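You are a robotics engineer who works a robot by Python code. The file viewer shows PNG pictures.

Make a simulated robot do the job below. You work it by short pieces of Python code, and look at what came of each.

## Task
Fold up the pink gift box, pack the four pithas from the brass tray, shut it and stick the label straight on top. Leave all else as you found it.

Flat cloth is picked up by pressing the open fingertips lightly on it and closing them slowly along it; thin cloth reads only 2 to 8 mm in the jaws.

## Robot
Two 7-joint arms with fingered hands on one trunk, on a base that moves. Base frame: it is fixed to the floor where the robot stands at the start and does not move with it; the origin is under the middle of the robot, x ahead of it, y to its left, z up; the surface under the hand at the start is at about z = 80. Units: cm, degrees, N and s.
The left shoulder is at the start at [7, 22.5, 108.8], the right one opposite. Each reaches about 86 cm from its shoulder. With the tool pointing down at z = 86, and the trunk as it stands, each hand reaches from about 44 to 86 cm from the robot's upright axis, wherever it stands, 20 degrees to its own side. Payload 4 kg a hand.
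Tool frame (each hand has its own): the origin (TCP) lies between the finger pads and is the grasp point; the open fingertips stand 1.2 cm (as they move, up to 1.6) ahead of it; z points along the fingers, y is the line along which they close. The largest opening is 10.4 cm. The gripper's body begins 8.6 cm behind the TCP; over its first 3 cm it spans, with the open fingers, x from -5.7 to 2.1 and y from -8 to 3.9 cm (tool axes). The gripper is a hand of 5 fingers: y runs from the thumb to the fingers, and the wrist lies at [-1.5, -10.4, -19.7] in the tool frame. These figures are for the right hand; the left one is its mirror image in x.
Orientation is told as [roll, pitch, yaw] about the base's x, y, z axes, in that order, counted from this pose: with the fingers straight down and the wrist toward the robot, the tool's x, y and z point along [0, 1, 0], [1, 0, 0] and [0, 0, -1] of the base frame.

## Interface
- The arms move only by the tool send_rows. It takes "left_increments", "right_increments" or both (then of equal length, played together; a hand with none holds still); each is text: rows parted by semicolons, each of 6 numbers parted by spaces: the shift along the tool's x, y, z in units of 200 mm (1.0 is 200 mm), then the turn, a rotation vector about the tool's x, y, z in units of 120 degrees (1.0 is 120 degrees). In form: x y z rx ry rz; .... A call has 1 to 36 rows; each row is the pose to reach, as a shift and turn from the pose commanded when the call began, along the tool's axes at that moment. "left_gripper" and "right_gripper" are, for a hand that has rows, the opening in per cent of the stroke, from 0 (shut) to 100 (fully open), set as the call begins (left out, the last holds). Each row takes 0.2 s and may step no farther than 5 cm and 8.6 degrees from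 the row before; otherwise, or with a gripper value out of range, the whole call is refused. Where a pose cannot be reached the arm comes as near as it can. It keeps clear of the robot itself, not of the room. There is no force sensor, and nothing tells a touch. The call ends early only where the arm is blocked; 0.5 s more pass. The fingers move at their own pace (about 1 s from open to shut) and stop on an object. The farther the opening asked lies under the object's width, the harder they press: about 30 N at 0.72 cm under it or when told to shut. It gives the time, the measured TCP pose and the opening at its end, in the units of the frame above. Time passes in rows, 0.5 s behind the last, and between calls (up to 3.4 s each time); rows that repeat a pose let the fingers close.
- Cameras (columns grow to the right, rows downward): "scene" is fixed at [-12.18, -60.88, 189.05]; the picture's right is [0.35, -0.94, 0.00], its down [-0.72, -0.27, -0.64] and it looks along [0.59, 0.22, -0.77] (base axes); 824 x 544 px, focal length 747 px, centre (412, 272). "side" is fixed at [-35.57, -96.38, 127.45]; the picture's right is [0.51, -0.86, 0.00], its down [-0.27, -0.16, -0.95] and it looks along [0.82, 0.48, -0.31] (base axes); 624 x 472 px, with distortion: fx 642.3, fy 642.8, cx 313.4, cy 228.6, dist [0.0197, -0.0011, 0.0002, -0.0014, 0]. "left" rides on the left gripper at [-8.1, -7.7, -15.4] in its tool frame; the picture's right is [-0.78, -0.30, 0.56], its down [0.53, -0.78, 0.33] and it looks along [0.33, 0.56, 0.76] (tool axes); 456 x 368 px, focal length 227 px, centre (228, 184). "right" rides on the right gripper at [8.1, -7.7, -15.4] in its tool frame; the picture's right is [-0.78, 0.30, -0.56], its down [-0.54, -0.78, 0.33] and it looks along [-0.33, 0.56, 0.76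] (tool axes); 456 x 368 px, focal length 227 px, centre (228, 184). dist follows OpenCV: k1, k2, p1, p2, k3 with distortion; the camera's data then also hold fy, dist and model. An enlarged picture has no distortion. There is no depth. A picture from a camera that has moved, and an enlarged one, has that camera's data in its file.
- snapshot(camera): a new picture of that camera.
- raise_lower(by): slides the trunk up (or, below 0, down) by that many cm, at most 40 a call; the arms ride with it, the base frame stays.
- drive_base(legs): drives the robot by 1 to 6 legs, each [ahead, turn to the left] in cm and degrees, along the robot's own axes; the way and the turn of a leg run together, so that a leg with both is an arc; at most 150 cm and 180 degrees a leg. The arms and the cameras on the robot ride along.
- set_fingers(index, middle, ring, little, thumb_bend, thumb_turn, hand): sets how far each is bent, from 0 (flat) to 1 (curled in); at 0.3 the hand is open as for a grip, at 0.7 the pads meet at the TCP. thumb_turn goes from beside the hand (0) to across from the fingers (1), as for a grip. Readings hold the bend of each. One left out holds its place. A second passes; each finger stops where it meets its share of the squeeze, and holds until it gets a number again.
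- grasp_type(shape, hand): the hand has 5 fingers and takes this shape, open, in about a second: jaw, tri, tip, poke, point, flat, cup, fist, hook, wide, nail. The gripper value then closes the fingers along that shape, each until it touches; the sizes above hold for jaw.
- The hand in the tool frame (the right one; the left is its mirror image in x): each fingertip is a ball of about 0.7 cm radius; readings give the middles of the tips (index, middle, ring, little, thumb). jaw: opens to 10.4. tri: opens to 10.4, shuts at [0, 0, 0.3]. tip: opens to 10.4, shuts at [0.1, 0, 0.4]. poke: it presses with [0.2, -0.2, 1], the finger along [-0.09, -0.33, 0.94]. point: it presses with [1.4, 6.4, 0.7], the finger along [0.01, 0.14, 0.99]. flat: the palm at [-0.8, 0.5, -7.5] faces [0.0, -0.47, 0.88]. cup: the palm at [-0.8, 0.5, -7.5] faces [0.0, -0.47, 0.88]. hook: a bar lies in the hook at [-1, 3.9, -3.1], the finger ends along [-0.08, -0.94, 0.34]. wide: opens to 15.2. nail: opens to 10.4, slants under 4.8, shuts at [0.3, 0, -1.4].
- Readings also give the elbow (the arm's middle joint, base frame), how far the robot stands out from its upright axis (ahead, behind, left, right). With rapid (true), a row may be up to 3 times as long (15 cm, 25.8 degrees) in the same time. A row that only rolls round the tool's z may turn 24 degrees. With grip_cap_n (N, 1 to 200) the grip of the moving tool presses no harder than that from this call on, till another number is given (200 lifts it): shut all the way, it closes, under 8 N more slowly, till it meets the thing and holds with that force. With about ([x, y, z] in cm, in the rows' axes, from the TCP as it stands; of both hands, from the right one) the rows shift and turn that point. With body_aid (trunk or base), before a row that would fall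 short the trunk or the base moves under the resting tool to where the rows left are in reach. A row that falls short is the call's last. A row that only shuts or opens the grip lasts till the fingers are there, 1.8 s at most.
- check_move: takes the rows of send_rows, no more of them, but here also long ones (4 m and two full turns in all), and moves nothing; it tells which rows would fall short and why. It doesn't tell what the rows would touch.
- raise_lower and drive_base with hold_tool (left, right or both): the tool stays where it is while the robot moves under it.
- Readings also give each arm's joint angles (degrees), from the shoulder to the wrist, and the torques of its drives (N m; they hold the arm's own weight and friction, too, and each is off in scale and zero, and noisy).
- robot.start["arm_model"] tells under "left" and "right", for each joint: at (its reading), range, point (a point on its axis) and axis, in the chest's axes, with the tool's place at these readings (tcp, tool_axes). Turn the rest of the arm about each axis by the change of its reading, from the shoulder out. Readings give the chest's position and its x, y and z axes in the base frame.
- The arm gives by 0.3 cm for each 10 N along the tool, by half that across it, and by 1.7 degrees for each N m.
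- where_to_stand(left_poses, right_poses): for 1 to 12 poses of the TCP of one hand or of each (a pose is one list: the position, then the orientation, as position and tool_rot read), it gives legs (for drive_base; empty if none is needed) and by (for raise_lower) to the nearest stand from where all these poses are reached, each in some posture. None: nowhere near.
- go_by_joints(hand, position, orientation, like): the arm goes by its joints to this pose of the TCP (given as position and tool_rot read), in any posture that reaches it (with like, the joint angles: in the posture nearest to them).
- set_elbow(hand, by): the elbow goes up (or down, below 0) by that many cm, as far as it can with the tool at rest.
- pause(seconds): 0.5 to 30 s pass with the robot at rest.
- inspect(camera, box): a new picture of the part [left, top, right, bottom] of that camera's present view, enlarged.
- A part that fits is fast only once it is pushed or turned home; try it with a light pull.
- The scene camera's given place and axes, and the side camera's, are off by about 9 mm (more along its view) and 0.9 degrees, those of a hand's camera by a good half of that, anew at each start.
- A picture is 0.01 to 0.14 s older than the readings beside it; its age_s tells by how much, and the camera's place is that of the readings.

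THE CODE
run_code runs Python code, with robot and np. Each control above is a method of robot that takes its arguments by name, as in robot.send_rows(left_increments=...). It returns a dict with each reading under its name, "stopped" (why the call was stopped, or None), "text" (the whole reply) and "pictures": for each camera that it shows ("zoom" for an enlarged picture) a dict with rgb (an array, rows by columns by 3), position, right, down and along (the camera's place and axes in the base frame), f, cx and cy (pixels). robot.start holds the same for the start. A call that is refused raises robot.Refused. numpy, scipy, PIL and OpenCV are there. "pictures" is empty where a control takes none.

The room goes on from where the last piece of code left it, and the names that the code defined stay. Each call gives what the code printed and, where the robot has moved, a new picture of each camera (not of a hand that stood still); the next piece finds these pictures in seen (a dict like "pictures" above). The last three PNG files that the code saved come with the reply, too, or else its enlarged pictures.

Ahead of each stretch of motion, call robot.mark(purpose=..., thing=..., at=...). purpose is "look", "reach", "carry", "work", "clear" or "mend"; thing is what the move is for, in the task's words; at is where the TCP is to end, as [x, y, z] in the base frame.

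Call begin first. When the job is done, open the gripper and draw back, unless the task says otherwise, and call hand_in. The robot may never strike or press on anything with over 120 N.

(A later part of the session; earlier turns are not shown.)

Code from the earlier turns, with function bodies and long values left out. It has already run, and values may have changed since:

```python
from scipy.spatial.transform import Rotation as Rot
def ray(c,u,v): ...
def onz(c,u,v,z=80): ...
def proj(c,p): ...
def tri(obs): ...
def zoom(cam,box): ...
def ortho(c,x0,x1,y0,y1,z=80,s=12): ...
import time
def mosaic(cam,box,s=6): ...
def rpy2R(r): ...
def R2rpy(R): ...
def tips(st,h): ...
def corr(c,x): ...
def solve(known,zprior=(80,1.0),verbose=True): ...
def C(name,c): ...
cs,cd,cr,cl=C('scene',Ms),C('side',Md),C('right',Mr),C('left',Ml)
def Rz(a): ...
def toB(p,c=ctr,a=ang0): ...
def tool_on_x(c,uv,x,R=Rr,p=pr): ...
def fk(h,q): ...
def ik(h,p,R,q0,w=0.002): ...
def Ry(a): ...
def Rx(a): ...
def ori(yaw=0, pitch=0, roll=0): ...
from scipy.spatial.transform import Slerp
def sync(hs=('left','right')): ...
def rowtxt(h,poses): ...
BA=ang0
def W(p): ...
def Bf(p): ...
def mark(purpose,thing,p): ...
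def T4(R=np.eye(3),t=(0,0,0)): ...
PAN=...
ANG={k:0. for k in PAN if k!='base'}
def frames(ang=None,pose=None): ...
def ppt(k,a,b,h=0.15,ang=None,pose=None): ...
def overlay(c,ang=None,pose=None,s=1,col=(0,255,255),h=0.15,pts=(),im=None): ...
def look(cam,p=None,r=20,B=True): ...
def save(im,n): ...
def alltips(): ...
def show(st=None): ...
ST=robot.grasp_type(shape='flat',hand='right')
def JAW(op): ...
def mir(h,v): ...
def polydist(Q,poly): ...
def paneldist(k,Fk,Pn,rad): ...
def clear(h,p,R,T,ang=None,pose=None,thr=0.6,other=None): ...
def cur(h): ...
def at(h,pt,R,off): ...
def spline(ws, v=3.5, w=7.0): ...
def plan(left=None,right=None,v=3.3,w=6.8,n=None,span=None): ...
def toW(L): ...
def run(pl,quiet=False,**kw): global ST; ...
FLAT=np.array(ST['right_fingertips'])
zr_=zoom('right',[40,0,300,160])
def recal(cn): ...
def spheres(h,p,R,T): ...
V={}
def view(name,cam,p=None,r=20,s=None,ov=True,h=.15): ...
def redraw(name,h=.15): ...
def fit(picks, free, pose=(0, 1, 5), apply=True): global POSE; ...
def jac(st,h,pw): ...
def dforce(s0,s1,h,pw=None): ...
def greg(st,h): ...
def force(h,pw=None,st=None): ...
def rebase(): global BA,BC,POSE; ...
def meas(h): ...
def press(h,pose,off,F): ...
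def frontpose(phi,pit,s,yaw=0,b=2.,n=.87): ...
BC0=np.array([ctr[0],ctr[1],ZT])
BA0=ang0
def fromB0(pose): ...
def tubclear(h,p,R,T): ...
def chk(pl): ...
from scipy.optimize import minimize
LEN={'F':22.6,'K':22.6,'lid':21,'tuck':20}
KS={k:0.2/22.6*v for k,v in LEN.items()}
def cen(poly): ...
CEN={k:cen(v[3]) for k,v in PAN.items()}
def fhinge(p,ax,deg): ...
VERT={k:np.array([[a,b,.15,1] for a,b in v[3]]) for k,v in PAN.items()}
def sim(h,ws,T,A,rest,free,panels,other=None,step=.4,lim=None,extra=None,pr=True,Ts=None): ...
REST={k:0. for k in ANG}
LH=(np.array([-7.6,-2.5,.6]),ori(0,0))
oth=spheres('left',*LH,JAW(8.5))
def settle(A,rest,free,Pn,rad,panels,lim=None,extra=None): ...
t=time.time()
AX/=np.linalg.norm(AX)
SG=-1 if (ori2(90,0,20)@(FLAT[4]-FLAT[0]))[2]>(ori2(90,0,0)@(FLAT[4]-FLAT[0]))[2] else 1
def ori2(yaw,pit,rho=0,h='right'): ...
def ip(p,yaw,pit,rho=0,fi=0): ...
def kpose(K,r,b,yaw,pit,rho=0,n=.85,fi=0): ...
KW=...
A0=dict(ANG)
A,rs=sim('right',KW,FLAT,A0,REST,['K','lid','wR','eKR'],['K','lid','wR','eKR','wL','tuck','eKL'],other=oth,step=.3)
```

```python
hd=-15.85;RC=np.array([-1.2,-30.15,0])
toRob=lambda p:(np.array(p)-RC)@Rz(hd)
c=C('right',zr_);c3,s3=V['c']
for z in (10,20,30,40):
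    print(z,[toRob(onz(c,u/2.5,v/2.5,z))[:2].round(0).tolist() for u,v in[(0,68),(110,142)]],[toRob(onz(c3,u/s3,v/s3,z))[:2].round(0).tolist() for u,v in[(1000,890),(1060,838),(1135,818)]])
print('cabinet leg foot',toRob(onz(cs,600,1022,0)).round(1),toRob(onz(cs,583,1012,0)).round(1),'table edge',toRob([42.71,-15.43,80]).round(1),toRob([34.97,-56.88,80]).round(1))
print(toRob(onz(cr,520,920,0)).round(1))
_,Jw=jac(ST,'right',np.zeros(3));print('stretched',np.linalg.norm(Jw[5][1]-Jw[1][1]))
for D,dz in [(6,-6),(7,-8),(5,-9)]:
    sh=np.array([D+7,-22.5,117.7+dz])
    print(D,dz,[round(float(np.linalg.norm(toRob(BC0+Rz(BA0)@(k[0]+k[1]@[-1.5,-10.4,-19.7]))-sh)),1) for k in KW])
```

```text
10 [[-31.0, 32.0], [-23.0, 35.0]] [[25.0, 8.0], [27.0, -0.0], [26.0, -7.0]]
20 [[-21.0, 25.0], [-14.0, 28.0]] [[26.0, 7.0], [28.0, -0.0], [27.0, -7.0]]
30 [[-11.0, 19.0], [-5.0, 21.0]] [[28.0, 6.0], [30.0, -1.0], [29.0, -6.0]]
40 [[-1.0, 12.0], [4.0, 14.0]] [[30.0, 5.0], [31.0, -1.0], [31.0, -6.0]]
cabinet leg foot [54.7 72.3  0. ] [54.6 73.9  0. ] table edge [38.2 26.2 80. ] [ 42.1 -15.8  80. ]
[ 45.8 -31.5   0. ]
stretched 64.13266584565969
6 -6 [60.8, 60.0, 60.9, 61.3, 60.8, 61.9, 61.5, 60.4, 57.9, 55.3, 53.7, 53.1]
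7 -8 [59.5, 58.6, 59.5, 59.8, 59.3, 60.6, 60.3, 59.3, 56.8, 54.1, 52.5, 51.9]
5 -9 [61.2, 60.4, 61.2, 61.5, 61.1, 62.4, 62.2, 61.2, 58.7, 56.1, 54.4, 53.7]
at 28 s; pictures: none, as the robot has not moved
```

```python
mark('reach','pink gift box (lid)',Bf(ST['right_position']))
ST=robot.drive_base(legs=[[7.5,0]],hold_tool='both');show();print(ST['robot x, y, heading'],ST['chest position'],ST['text'][:200] if ST['stopped'] else '')
sync()
def wallpinch(phi,b,s=4.6,pit=None,h='left'):
    f=np.radians(phi);pit=90-phi if pit is None else pit
    return at(h,[-7.33-s*np.cos(f),b,.15+s*np.sin(f)],ori(0,pit),[0,0,.35])
LP=wallpinch(62,-3,4.5,17)
pl=plan(left=[LP+(1.6,)]);chk(pl)
print([clear('left',*l,JAW(6.2),thr=.8) for l in pl['left']])
```

```text
t 30.9 stopped None
left B [-10.38   2.03   4.64] rpy [-0.   0.2  4.7] err [0.23 0.07 0.04] [-0.   0.2  0.3] open 6.41 jaw [0.46, 0.46, 0.46, 0.46, 0.44, 1.0]
   tips [[-6.59, 1.69, 4.25], [-6.73, 3.41, 4.18], [-6.69, 5.0, 4.68], [-6.64, 6.47, 5.86], [-14.3, 1.66, 4.37]]
   q [51.3, 31.7, -81.9, 130.2, 19.2, -97.1, 82.3] tau [10.21, 0.37, 4.51, 3.28, -0.82, 0.17, -0.07]
right B [ 15.27 -27.62   2.37] rpy [-0.1  0.1 85.1] err [ 0.28  0.07 -0.03] [ 0.  -0.  -0.1] open 0.02 flat [0.0, 0.01, 0.0, 0.02, 0.71, 0.0]
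   tips [[15.0, -17.79, 4.87], [17.2, -17.15, 4.31], [19.34, -18.18, 4.78], [21.25, -20.77, 5.76], [11.74, -21.73, 7.08]]
   q [48.9, 36.8, -36.5, 61.1, 84.4, -80.4, -70.1] tau [15.72, 7.92, 4.37, 2.25, 0.73, 0.27, -0.17]
[6.34, -31.93, -15.8] [6.07, -32.07, 117.68] 
5 rows: ok
[{}, {}, {}, {}, {}]
at 31 s; pictures: scene, side
```

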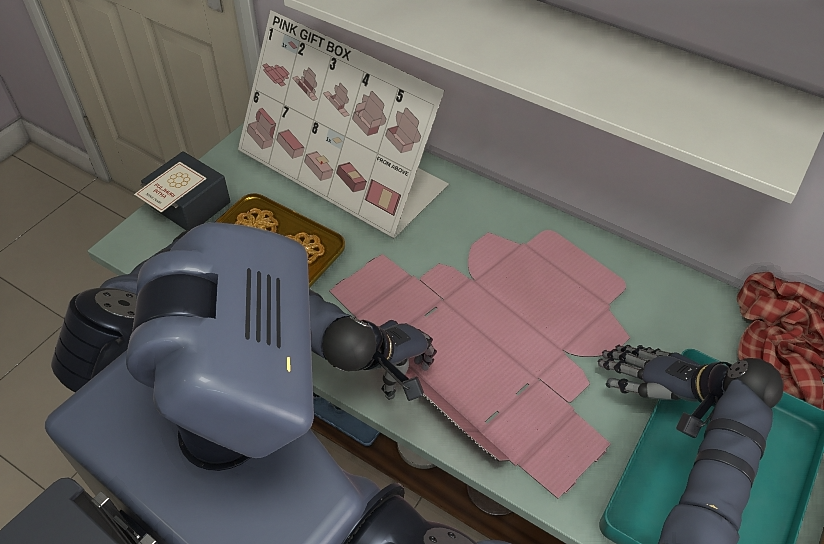

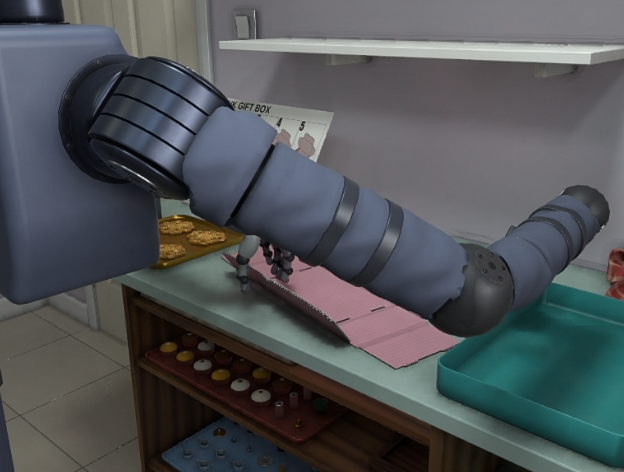

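```python
BC1=BC0.copy();BA1=-16.5
def carry(pose,dst=None,lift=0,roll=0,piv=(-7.33,-3,0)):
    p,R=pose[:2];piv=np.array(piv,float);Q=Rx(roll);p=piv+Q@(p-piv)+[0,0,lift];R=Q@R
    if dst is not None: p,R=Bf(dst[0]+Rz(dst[1])@p),Rz(dst[1]-BA)@R
    return p,R
def fromT(pose,dst): return (Bf(dst[0]+Rz(dst[1])@pose[0]),Rz(dst[1]-BA)@pose[1])+tuple(pose[2:])
D1=(BC1,BA1)
full=plan(left=[LP+(1.6,),carry(LP,None,.8,-1)+(1,),carry(LP,D1,1.1,-2)+(1.3,),carry(LP,D1,2.6,-7)+(1,)])
if chk(full):
    mark('reach','pink gift box (front wall)',LP[0])
    run(plan(left=[LP+(1.8,)]),quiet=True)
    run({'left':[cur('left')]*2},left_gripper=0,grip_cap_n=25)
    view('a','left');view('b','side',[-5,-2,3],14)
```

```text
10 rows: ok
t 35.1 stopped None
left B [-9.51 -3.    4.66] rpy [  0.1 -17.5  -0.5] err [ 0.04 -0.    0.21] [ 0.1 -0.5 -0.4] open 0.0 jaw [0.69, 0.71, 0.71, 0.72, 0.69, 1.0]
   tips [[-9.0, -3.6, 4.29], [-8.99, -1.79, 4.47], [-9.17, -0.2, 4.7], [-9.66, 1.18, 5.91], [-10.28, -3.06, 4.12]]
   q [48.6, 25.0, -93.0, 129.1, -7.0, -96.4, 85.0] tau [8.81, -0.09, 3.04, 3.96, -0.23, 0.02, 0.03]
right B [ 15.25 -27.62   2.38] rpy [-0.1  0.1 85.1] err [-0.02  0.    0.01] [-0. -0. -0.] open 0.02 flat [0.0, 0.01, 0.0, 0.03, 0.71, 0.0]
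   tips [[14.98, -17.79, 4.88], [17.18, -17.15, 4.32], [19.32, -18.18, 4.79], [21.19, -20.8, 5.75], [11.72, -21.73, 7.09]]
   q [48.9, 36.8, -36.5, 61.0, 84.4, -80.4, -70.1] tau [15.31, 7.98, 4.46, 2.21, 0.7, 0.34, -0.12]
at 35 s; pictures: scene, left, side, a.png, b.png
```

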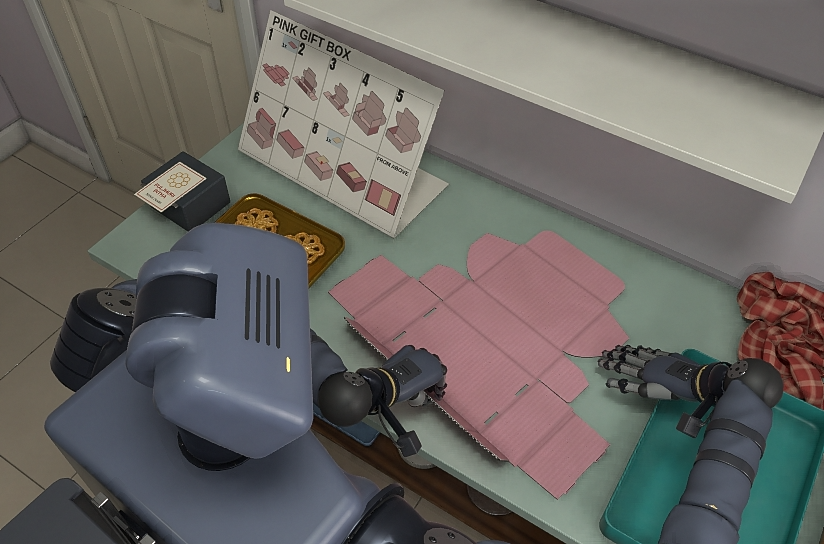

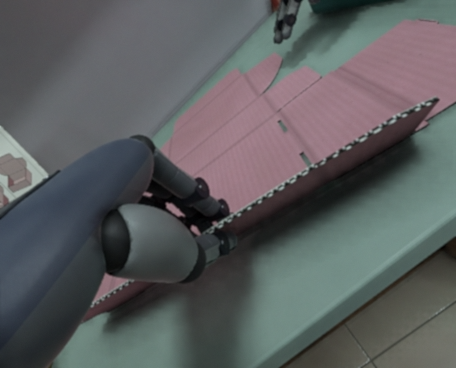

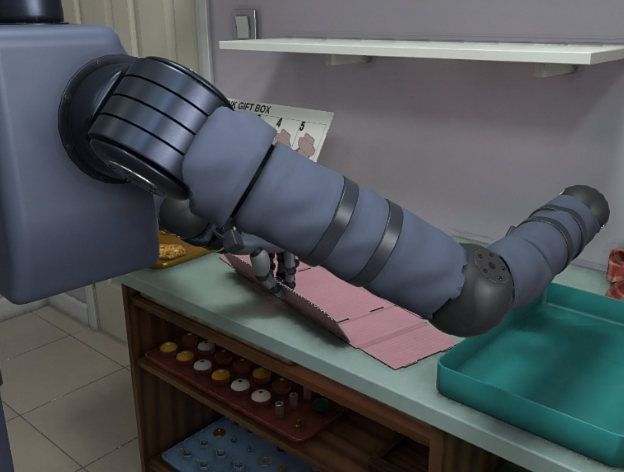

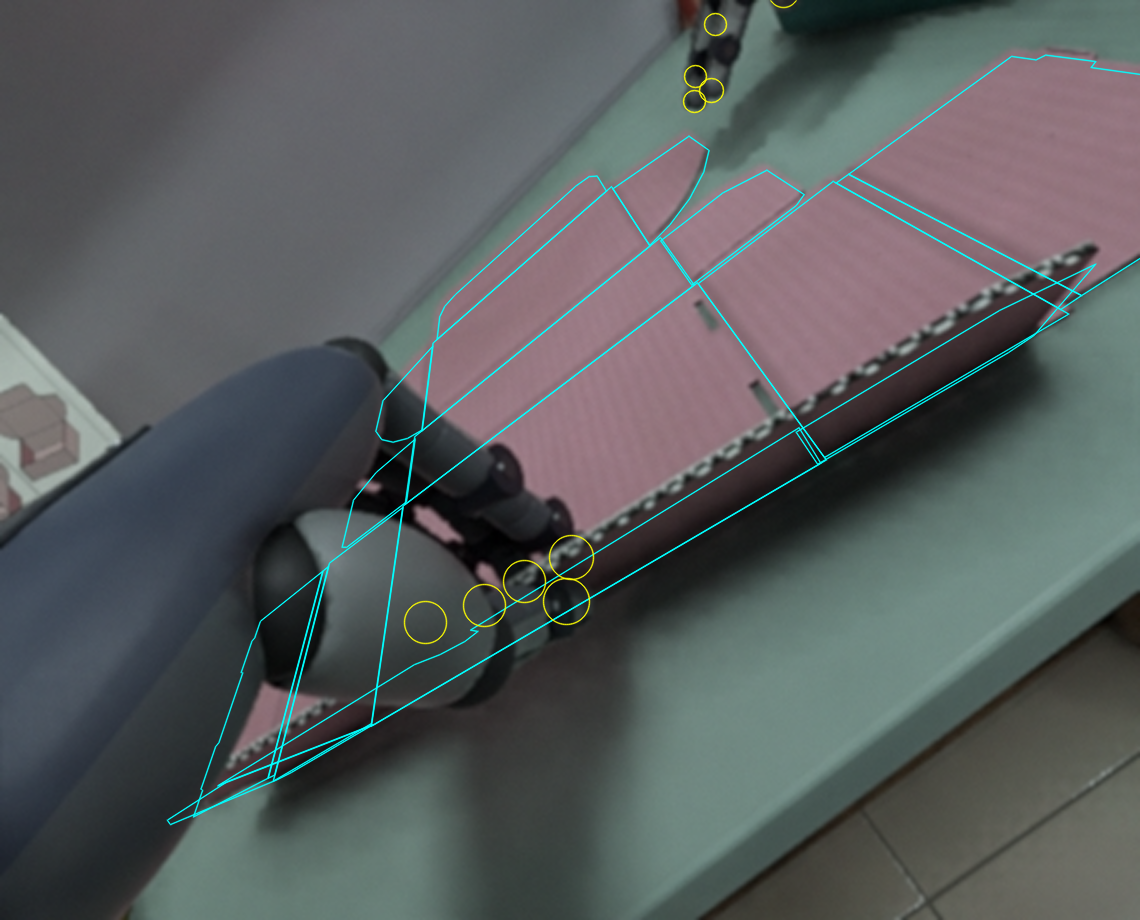

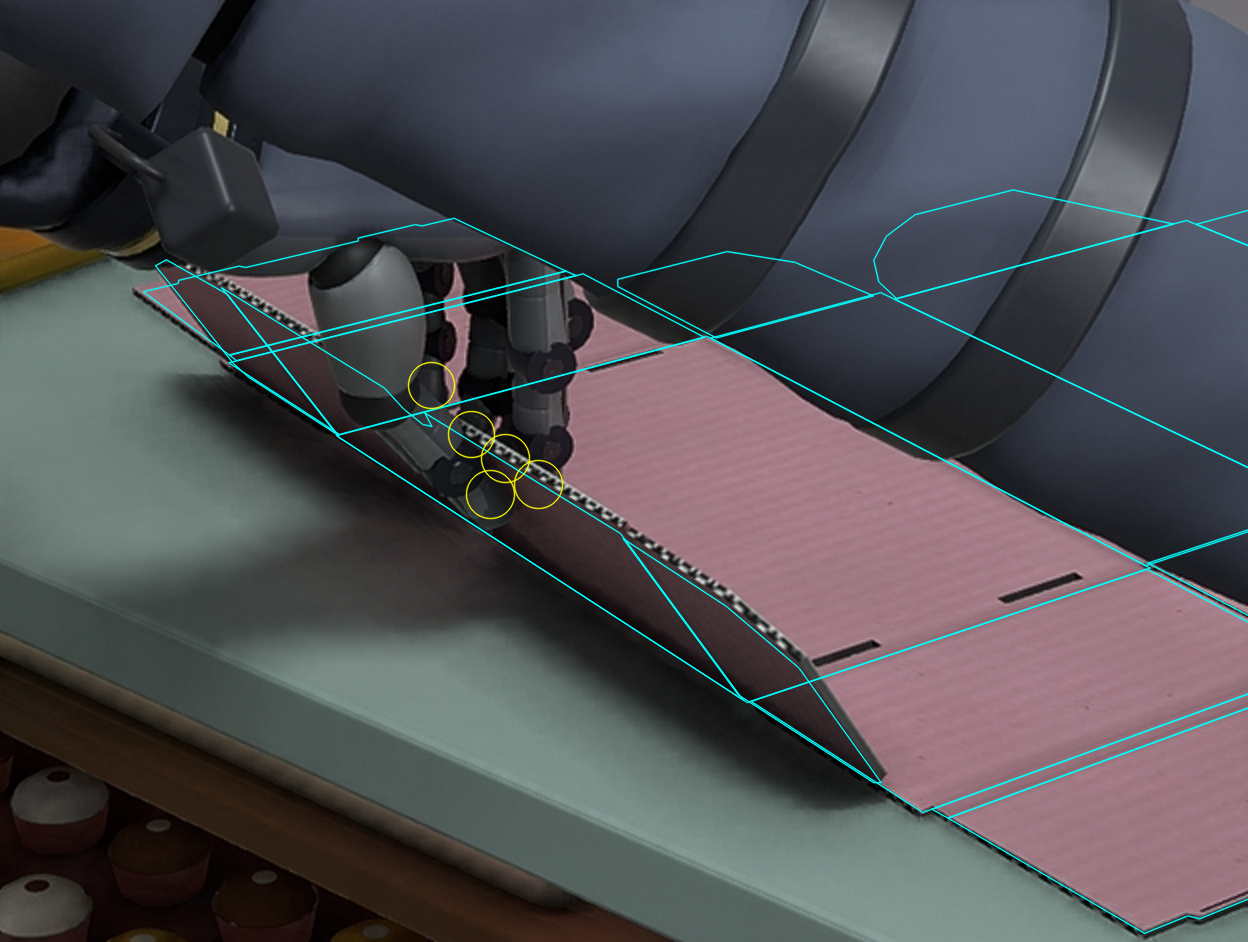

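```python
Rpre=fromT(ip([21,-19.6,1.45],72,3),D1)
pl=plan(left=[carry(LP,None,.7,-.5)+(.9,),carry(LP,D1,1.1,-2)+(1.2,),carry(LP,D1,2.6,-7)+(.7,)],right=[fromT(ip([20.5,-21,4.2],72,2),D1)+(1.5,),Rpre+(1.2,)],span={'right':(.35,1)},w=4)
if chk(pl):
    print([tubclear('right',*r_,FLAT)[1] for r_ in pl['right']])
    mark('carry','pink gift box',pl['left'][-1][0])
    run(pl)
    BC,BA=BC1.copy(),BA1;ANG['F']=63;POSE=np.array([0,0,1.5,-7,0,0.])
    view('a','scene',[8,-2,3],26);view('b','right');view('c','left')
```

```text
9 rows: ok
[3.7, 3.7, 3.7, 3.3, 2.9, 2.6, 2.3, 1.6, 1.3]
t 38.0 stopped None
left B [-14.03  -3.82   6.97] rpy [ -7.3 -16.9  10.9] err [-0.09 -0.12 -0.05] [ 0.  -0.  -0.1] open 0.0 jaw [0.69, 0.71, 0.71, 0.72, 0.69, 1.0]
   tips [[-13.41, -4.32, 6.72], [-13.74, -2.67, 6.67], [-14.3, -1.23, 6.66], [-14.86, 0.4, 7.7], [-14.78, -4.08, 6.45]]
   q [43.8, 20.8, -93.0, 136.1, -12.4, -110.6, 92.6] tau [8.22, -1.9, 3.6, 4.11, -0.98, -0.01, 0.06]
right B [ 18.5  -25.52  -1.33] rpy [-0.1 -2.8 81.3] err [-0.07 -0.09  0.1 ] [-0.2 -0.1  0.4] open 0.02 flat [0.0, 0.01, 0.0, 0.02, 0.71, 0.0]
   tips [[18.86, -15.83, 1.66], [21.11, -15.31, 1.14], [23.17, -16.5, 1.57], [25.01, -19.19, 2.29], [15.33, -19.65, 3.65]]
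   q [51.7, 29.0, -36.0, 45.5, 83.4, -75.0, -76.5] tau [16.82, 6.19, 3.58, 2.66, 0.75, 0.24, -0.1]
at 38 s; pictures: scene, right, left, side, a.png, b.png, c.png
```

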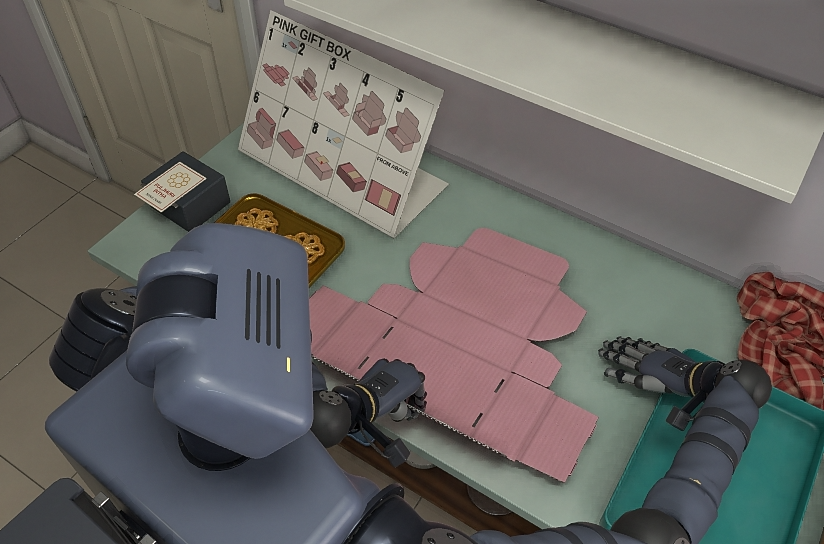

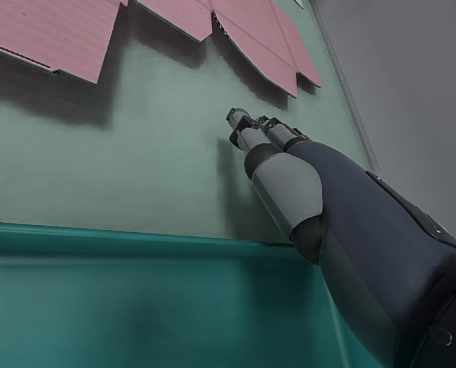

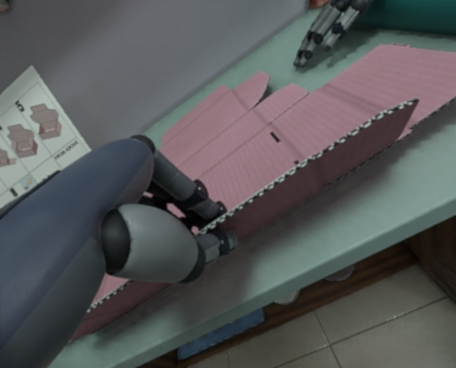

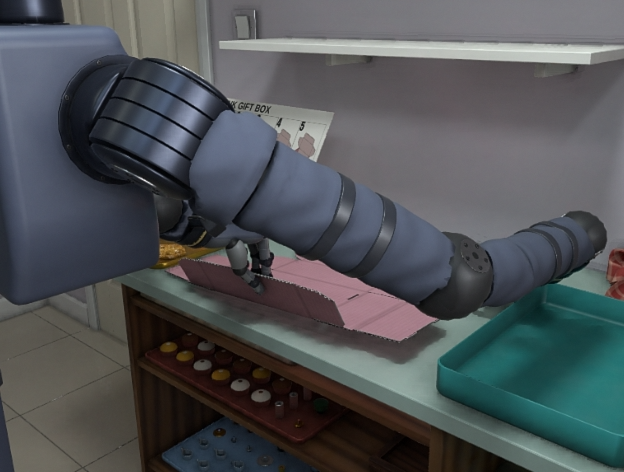

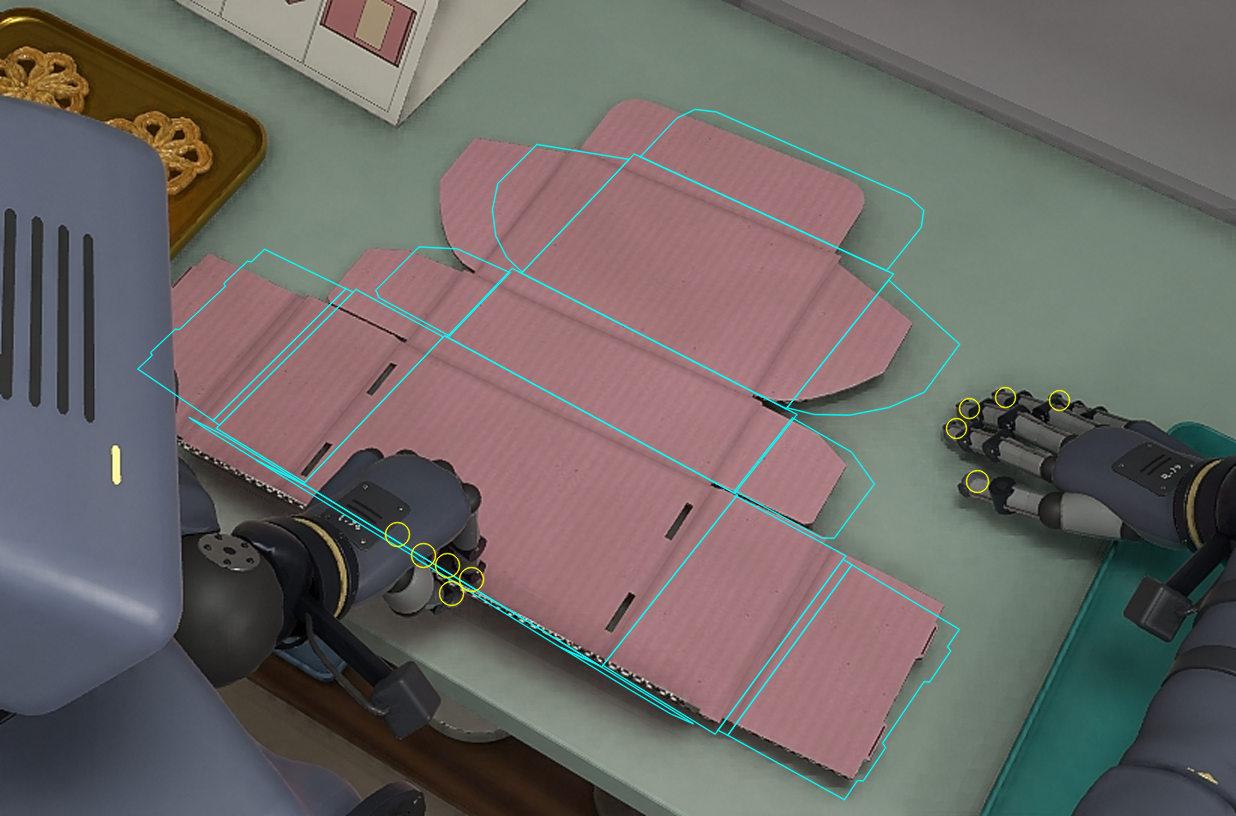

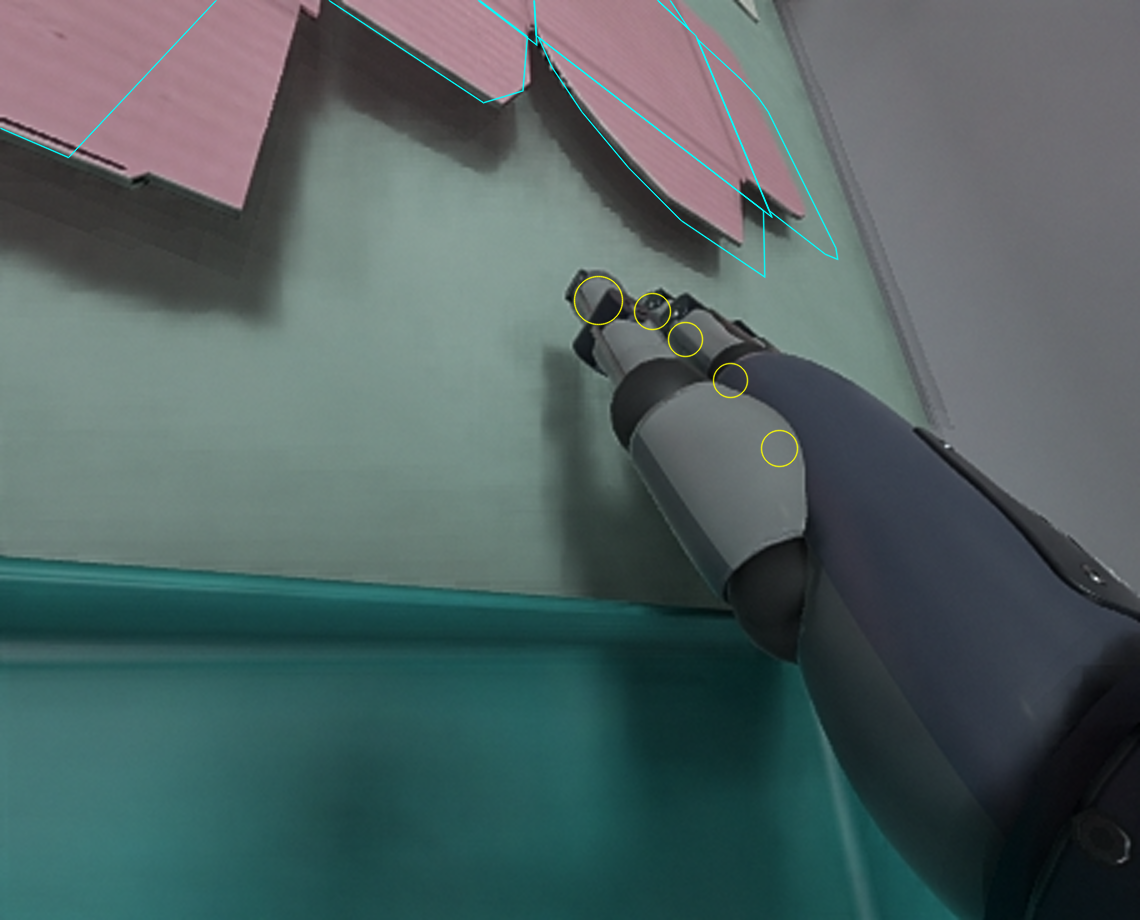

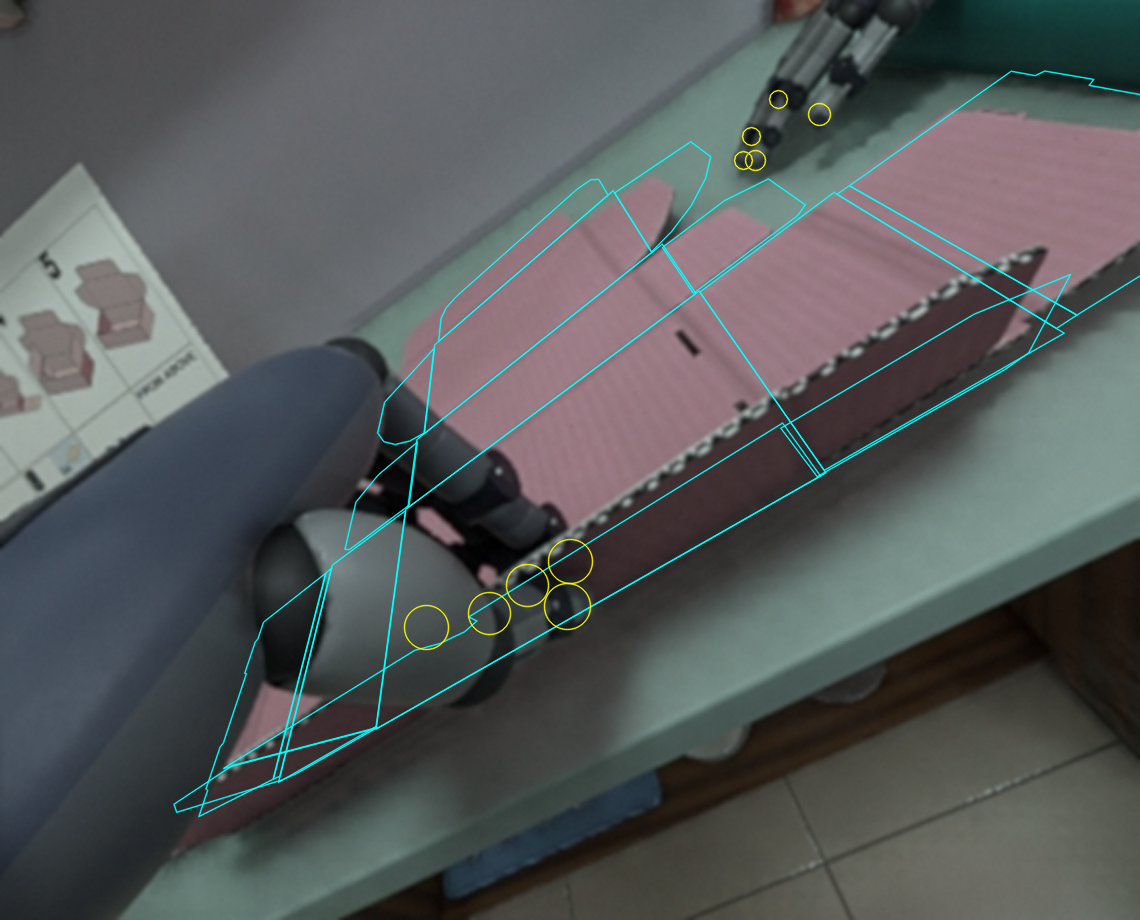

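```python
fit([('a','wR',(25.43,-17),(912,324)),('a','wR',(20.7,-17.03),(884,373)),('a','lid',(28.45,-10.5),(839,255)),('a','lid',(14.8,-10.5),(757,396)),('a','lid',(14.8,10.5),(474,272)),('a','lid',(28.45,10.5),(572,151)),('a','wL',(25.43,17),(473,139)),('a','wL',(20.7,17.03),(441,180)),
('a','base',(7.33,11.35),(406,340)),('a','base',(7.33,-11.35),(712,485)),('a','eKR',(12.72,-17.97),(846,466)),('a','iR',(6.5,-27.03),(943,607)),('a','iR',(-6.5,-27.03),(853,776)),('a','oR',(-7.2,-19.17),(718,722)),('a','iL',(6.5,27.03),(209,255)),('a','base',(-2.3,-10.7),(629,592)),('a','base',(-2.3,11.1),(325,442)),
('b','wR',(25.43,-17),(742,239)),('b','wR',(20.7,-17.03),(668,195)),('b','eKR',(12.72,-17.97),(499,102)),('b','iR',(6.5,-27.03),(241,207)),('c','eFR',(-12.78,-17.97,.15),(1046,248)),('c','wR',(25.43,-17),(655,178))],['F','K','lid','oR','oL','wL'],pose=range(6))
rebase();show()
for k,q in [('wR',(25.43,-17)),('wR',(20.7,-17.03)),('wR',(18.4,-15.8)),('lid',(21,-10.5)),('eKR',(12.72,-17.97)),('iR',(6.5,-27)),('base',(-7.33,-11.5)),('base',(7.33,11.5)),('wL',(23,17))]: print(k,q,ppt(k,*q,0).round(2))
redraw('a');redraw('b')
```

```text
pose [-1.1   0.93  1.79 -4.29  3.37  5.66] {'F': 63.1, 'K': 2.0, 'lid': 0.5, 'oR': -0.6, 'oL': 2.5, 'wL': 3.2} res [0.11 0.06 0.16 0.29 0.08 0.25 0.11 0.1  0.11 0.09 0.02 0.1  0.09 0.15
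 0.03 0.04 0.16 0.09 0.12 0.18 0.36 0.04 0.29]
box [ 49.63 -41.13  79.79] -10.84
t 38.0 stopped None
left B [-8.85 -2.64  6.97] rpy [ -7.3 -16.9  -3.7] err [-0.11 -0.1  -0.05] [ 0.  -0.  -0.1] open 0.0 jaw [0.69, 0.71, 0.71, 0.72, 0.69, 1.0]
   tips [[-8.37, -3.27, 6.72], [-8.27, -1.6, 6.67], [-8.45, -0.06, 6.66], [-8.59, 1.66, 7.7], [-9.63, -2.69, 6.45]]
   q [43.8, 20.8, -93.0, 136.1, -12.4, -110.6, 92.6] tau [8.22, -1.9, 3.6, 4.11, -0.98, -0.01, 0.06]
right B [ 17.18 -31.82  -1.33] rpy [-0.1 -2.8 66.7] err [-0.09 -0.07  0.1 ] [-0.2 -0.   0.4] open 0.02 flat [0.0, 0.01, 0.0, 0.02, 0.71, 0.0]
   tips [[19.96, -22.54, 1.66], [22.27, -22.6, 1.14], [23.97, -24.27, 1.57], [25.08, -27.33, 2.29], [15.59, -25.34, 3.65]]
   q [51.7, 29.0, -36.0, 45.5, 83.4, -75.0, -76.5] tau [16.82, 6.19, 3.58, 2.66, 0.75, 0.24, -0.1]
wR (25.43, -17) [ 25.5 -16.9   2.3]
wR (20.7, -17.03) [ 20.77 -16.94   2.37]
wR (18.4, -15.8) [ 18.46 -15.72   2.31]
lid (21, -10.5) [ 21.04 -10.43   1.88]
eKR (12.72, -17.97) [ 12.79 -17.91   2.58]
iR (6.5, -27) [  6.6  -26.93   3.26]
base (-7.33, -11.5) [ -7.27 -11.47   3.08]
base (7.33, 11.5) [ 7.27 11.47  0.5 ]
wL (23, 17) [22.92 17.02  0.16]
at 38 s; pictures: a.png, b.png
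```

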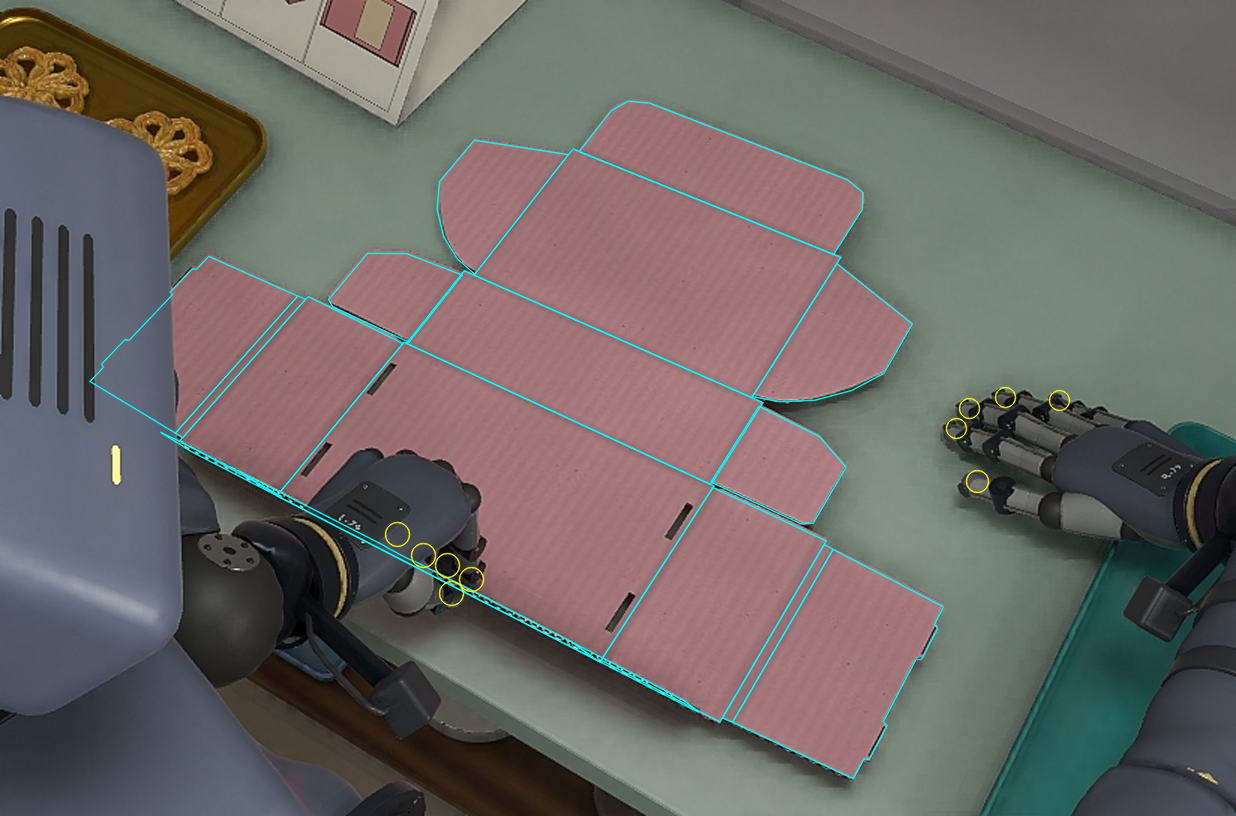

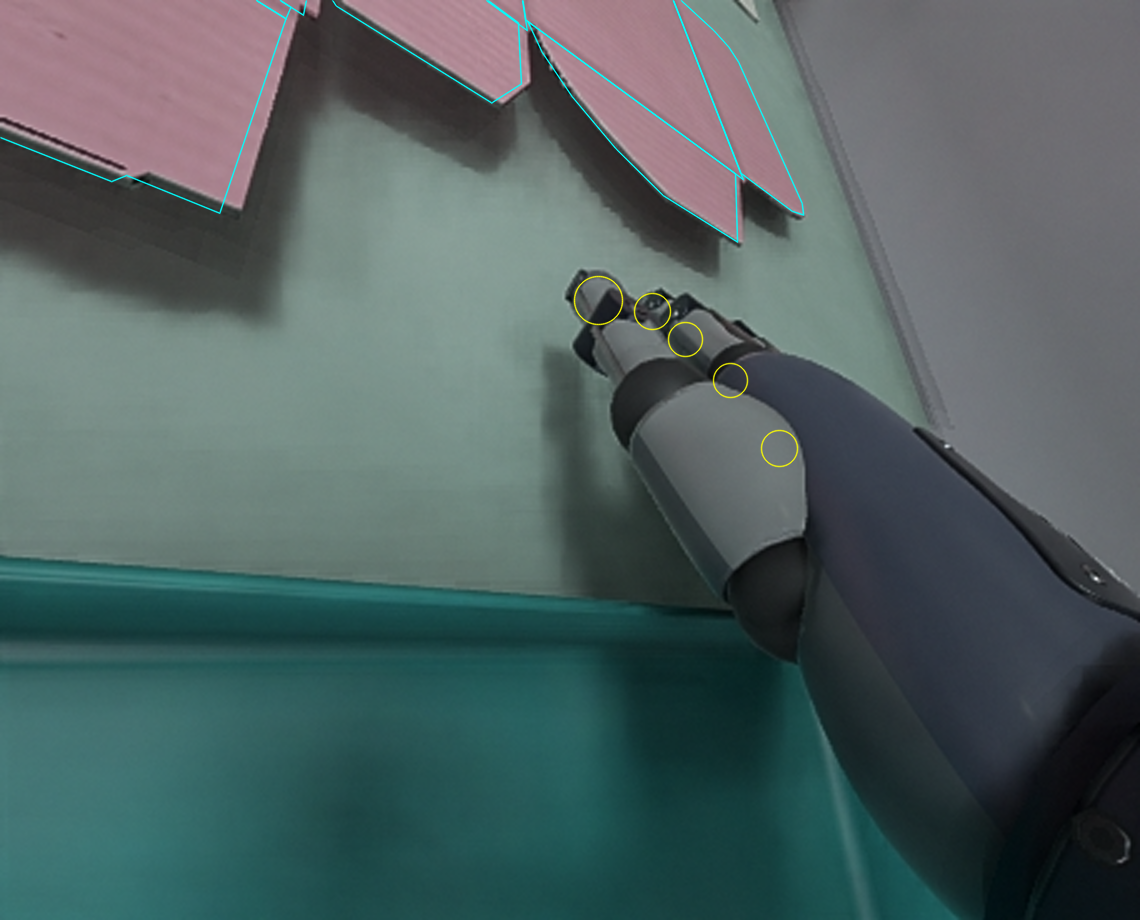

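```python
p,R=cur('left');Q=Rz(-5)@Rx(-4.5)
L2=(p+[.5,-.5,1.6],Q@R)
R2=ip([22,-21.8,1.15],70,9)
print(Bf(0*BC+W(R2[0])).round(1),(R2[0]+FLAT@R2[1].T).round(2),tubclear('right',*R2,FLAT))
pl=plan(left=[L2+(.6,)],right=[R2+(.8,)],w=2.5)
if chk(pl):
    mark('work','pink gift box (lid)',R2[0])
    run(pl)
    view('a','scene',[8,-2,3],26);view('b','right')
```

```text
[ 20.  -30.8  -2.7] [[ 22.   -21.8    1.15]
 [ 24.58 -21.48   1.15]
 [ 26.23 -23.19   1.21]
 [ 27.36 -26.38   1.62]
 [ 17.86 -24.93   2.83]] ('thumbbase', 0.3)
5 rows: ok
t 40.6 stopped None
left B [-8.26 -3.09  8.73] rpy [-12.2 -17.2  -7.1] err [-0.03 -0.05  0.11] [-0.2 -0.1  0. ] open 0.0 jaw [0.68, 0.71, 0.72, 0.72, 0.69, 1.0]
   tips [[-7.88, -3.89, 8.52], [-7.63, -2.19, 8.4], [-7.78, -0.53, 8.32], [-7.64, 1.22, 9.11], [-9.05, -3.12, 8.21]]
   q [44.9, 25.4, -90.6, 139.3, -10.0, -102.2, 92.6] tau [8.92, -1.4, 3.65, 4.43, -1.05, 0.25, 0.04]
right B [ 19.83 -30.63  -2.5 ] rpy [ 0.  -8.9 69.9] err [-0.17  0.14  0.21] [-0.1  0.  -0.1] open 0.02 flat [0.0, 0.01, 0.0, 0.02, 0.71, 0.0]
   tips [[21.97, -21.56, 1.49], [24.29, -21.44, 1.07], [26.07, -23.05, 1.4], [27.19, -26.1, 1.88], [17.7, -24.78, 3.03]]
   q [62.8, 14.9, -1.2, 11.8, 55.0, -79.8, -100.4] tau [18.12, 3.6, 0.91, 3.74, 0.78, -0.19, -0.05]
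at 41 s; pictures: scene, right, left, side, a.png, b.png
```

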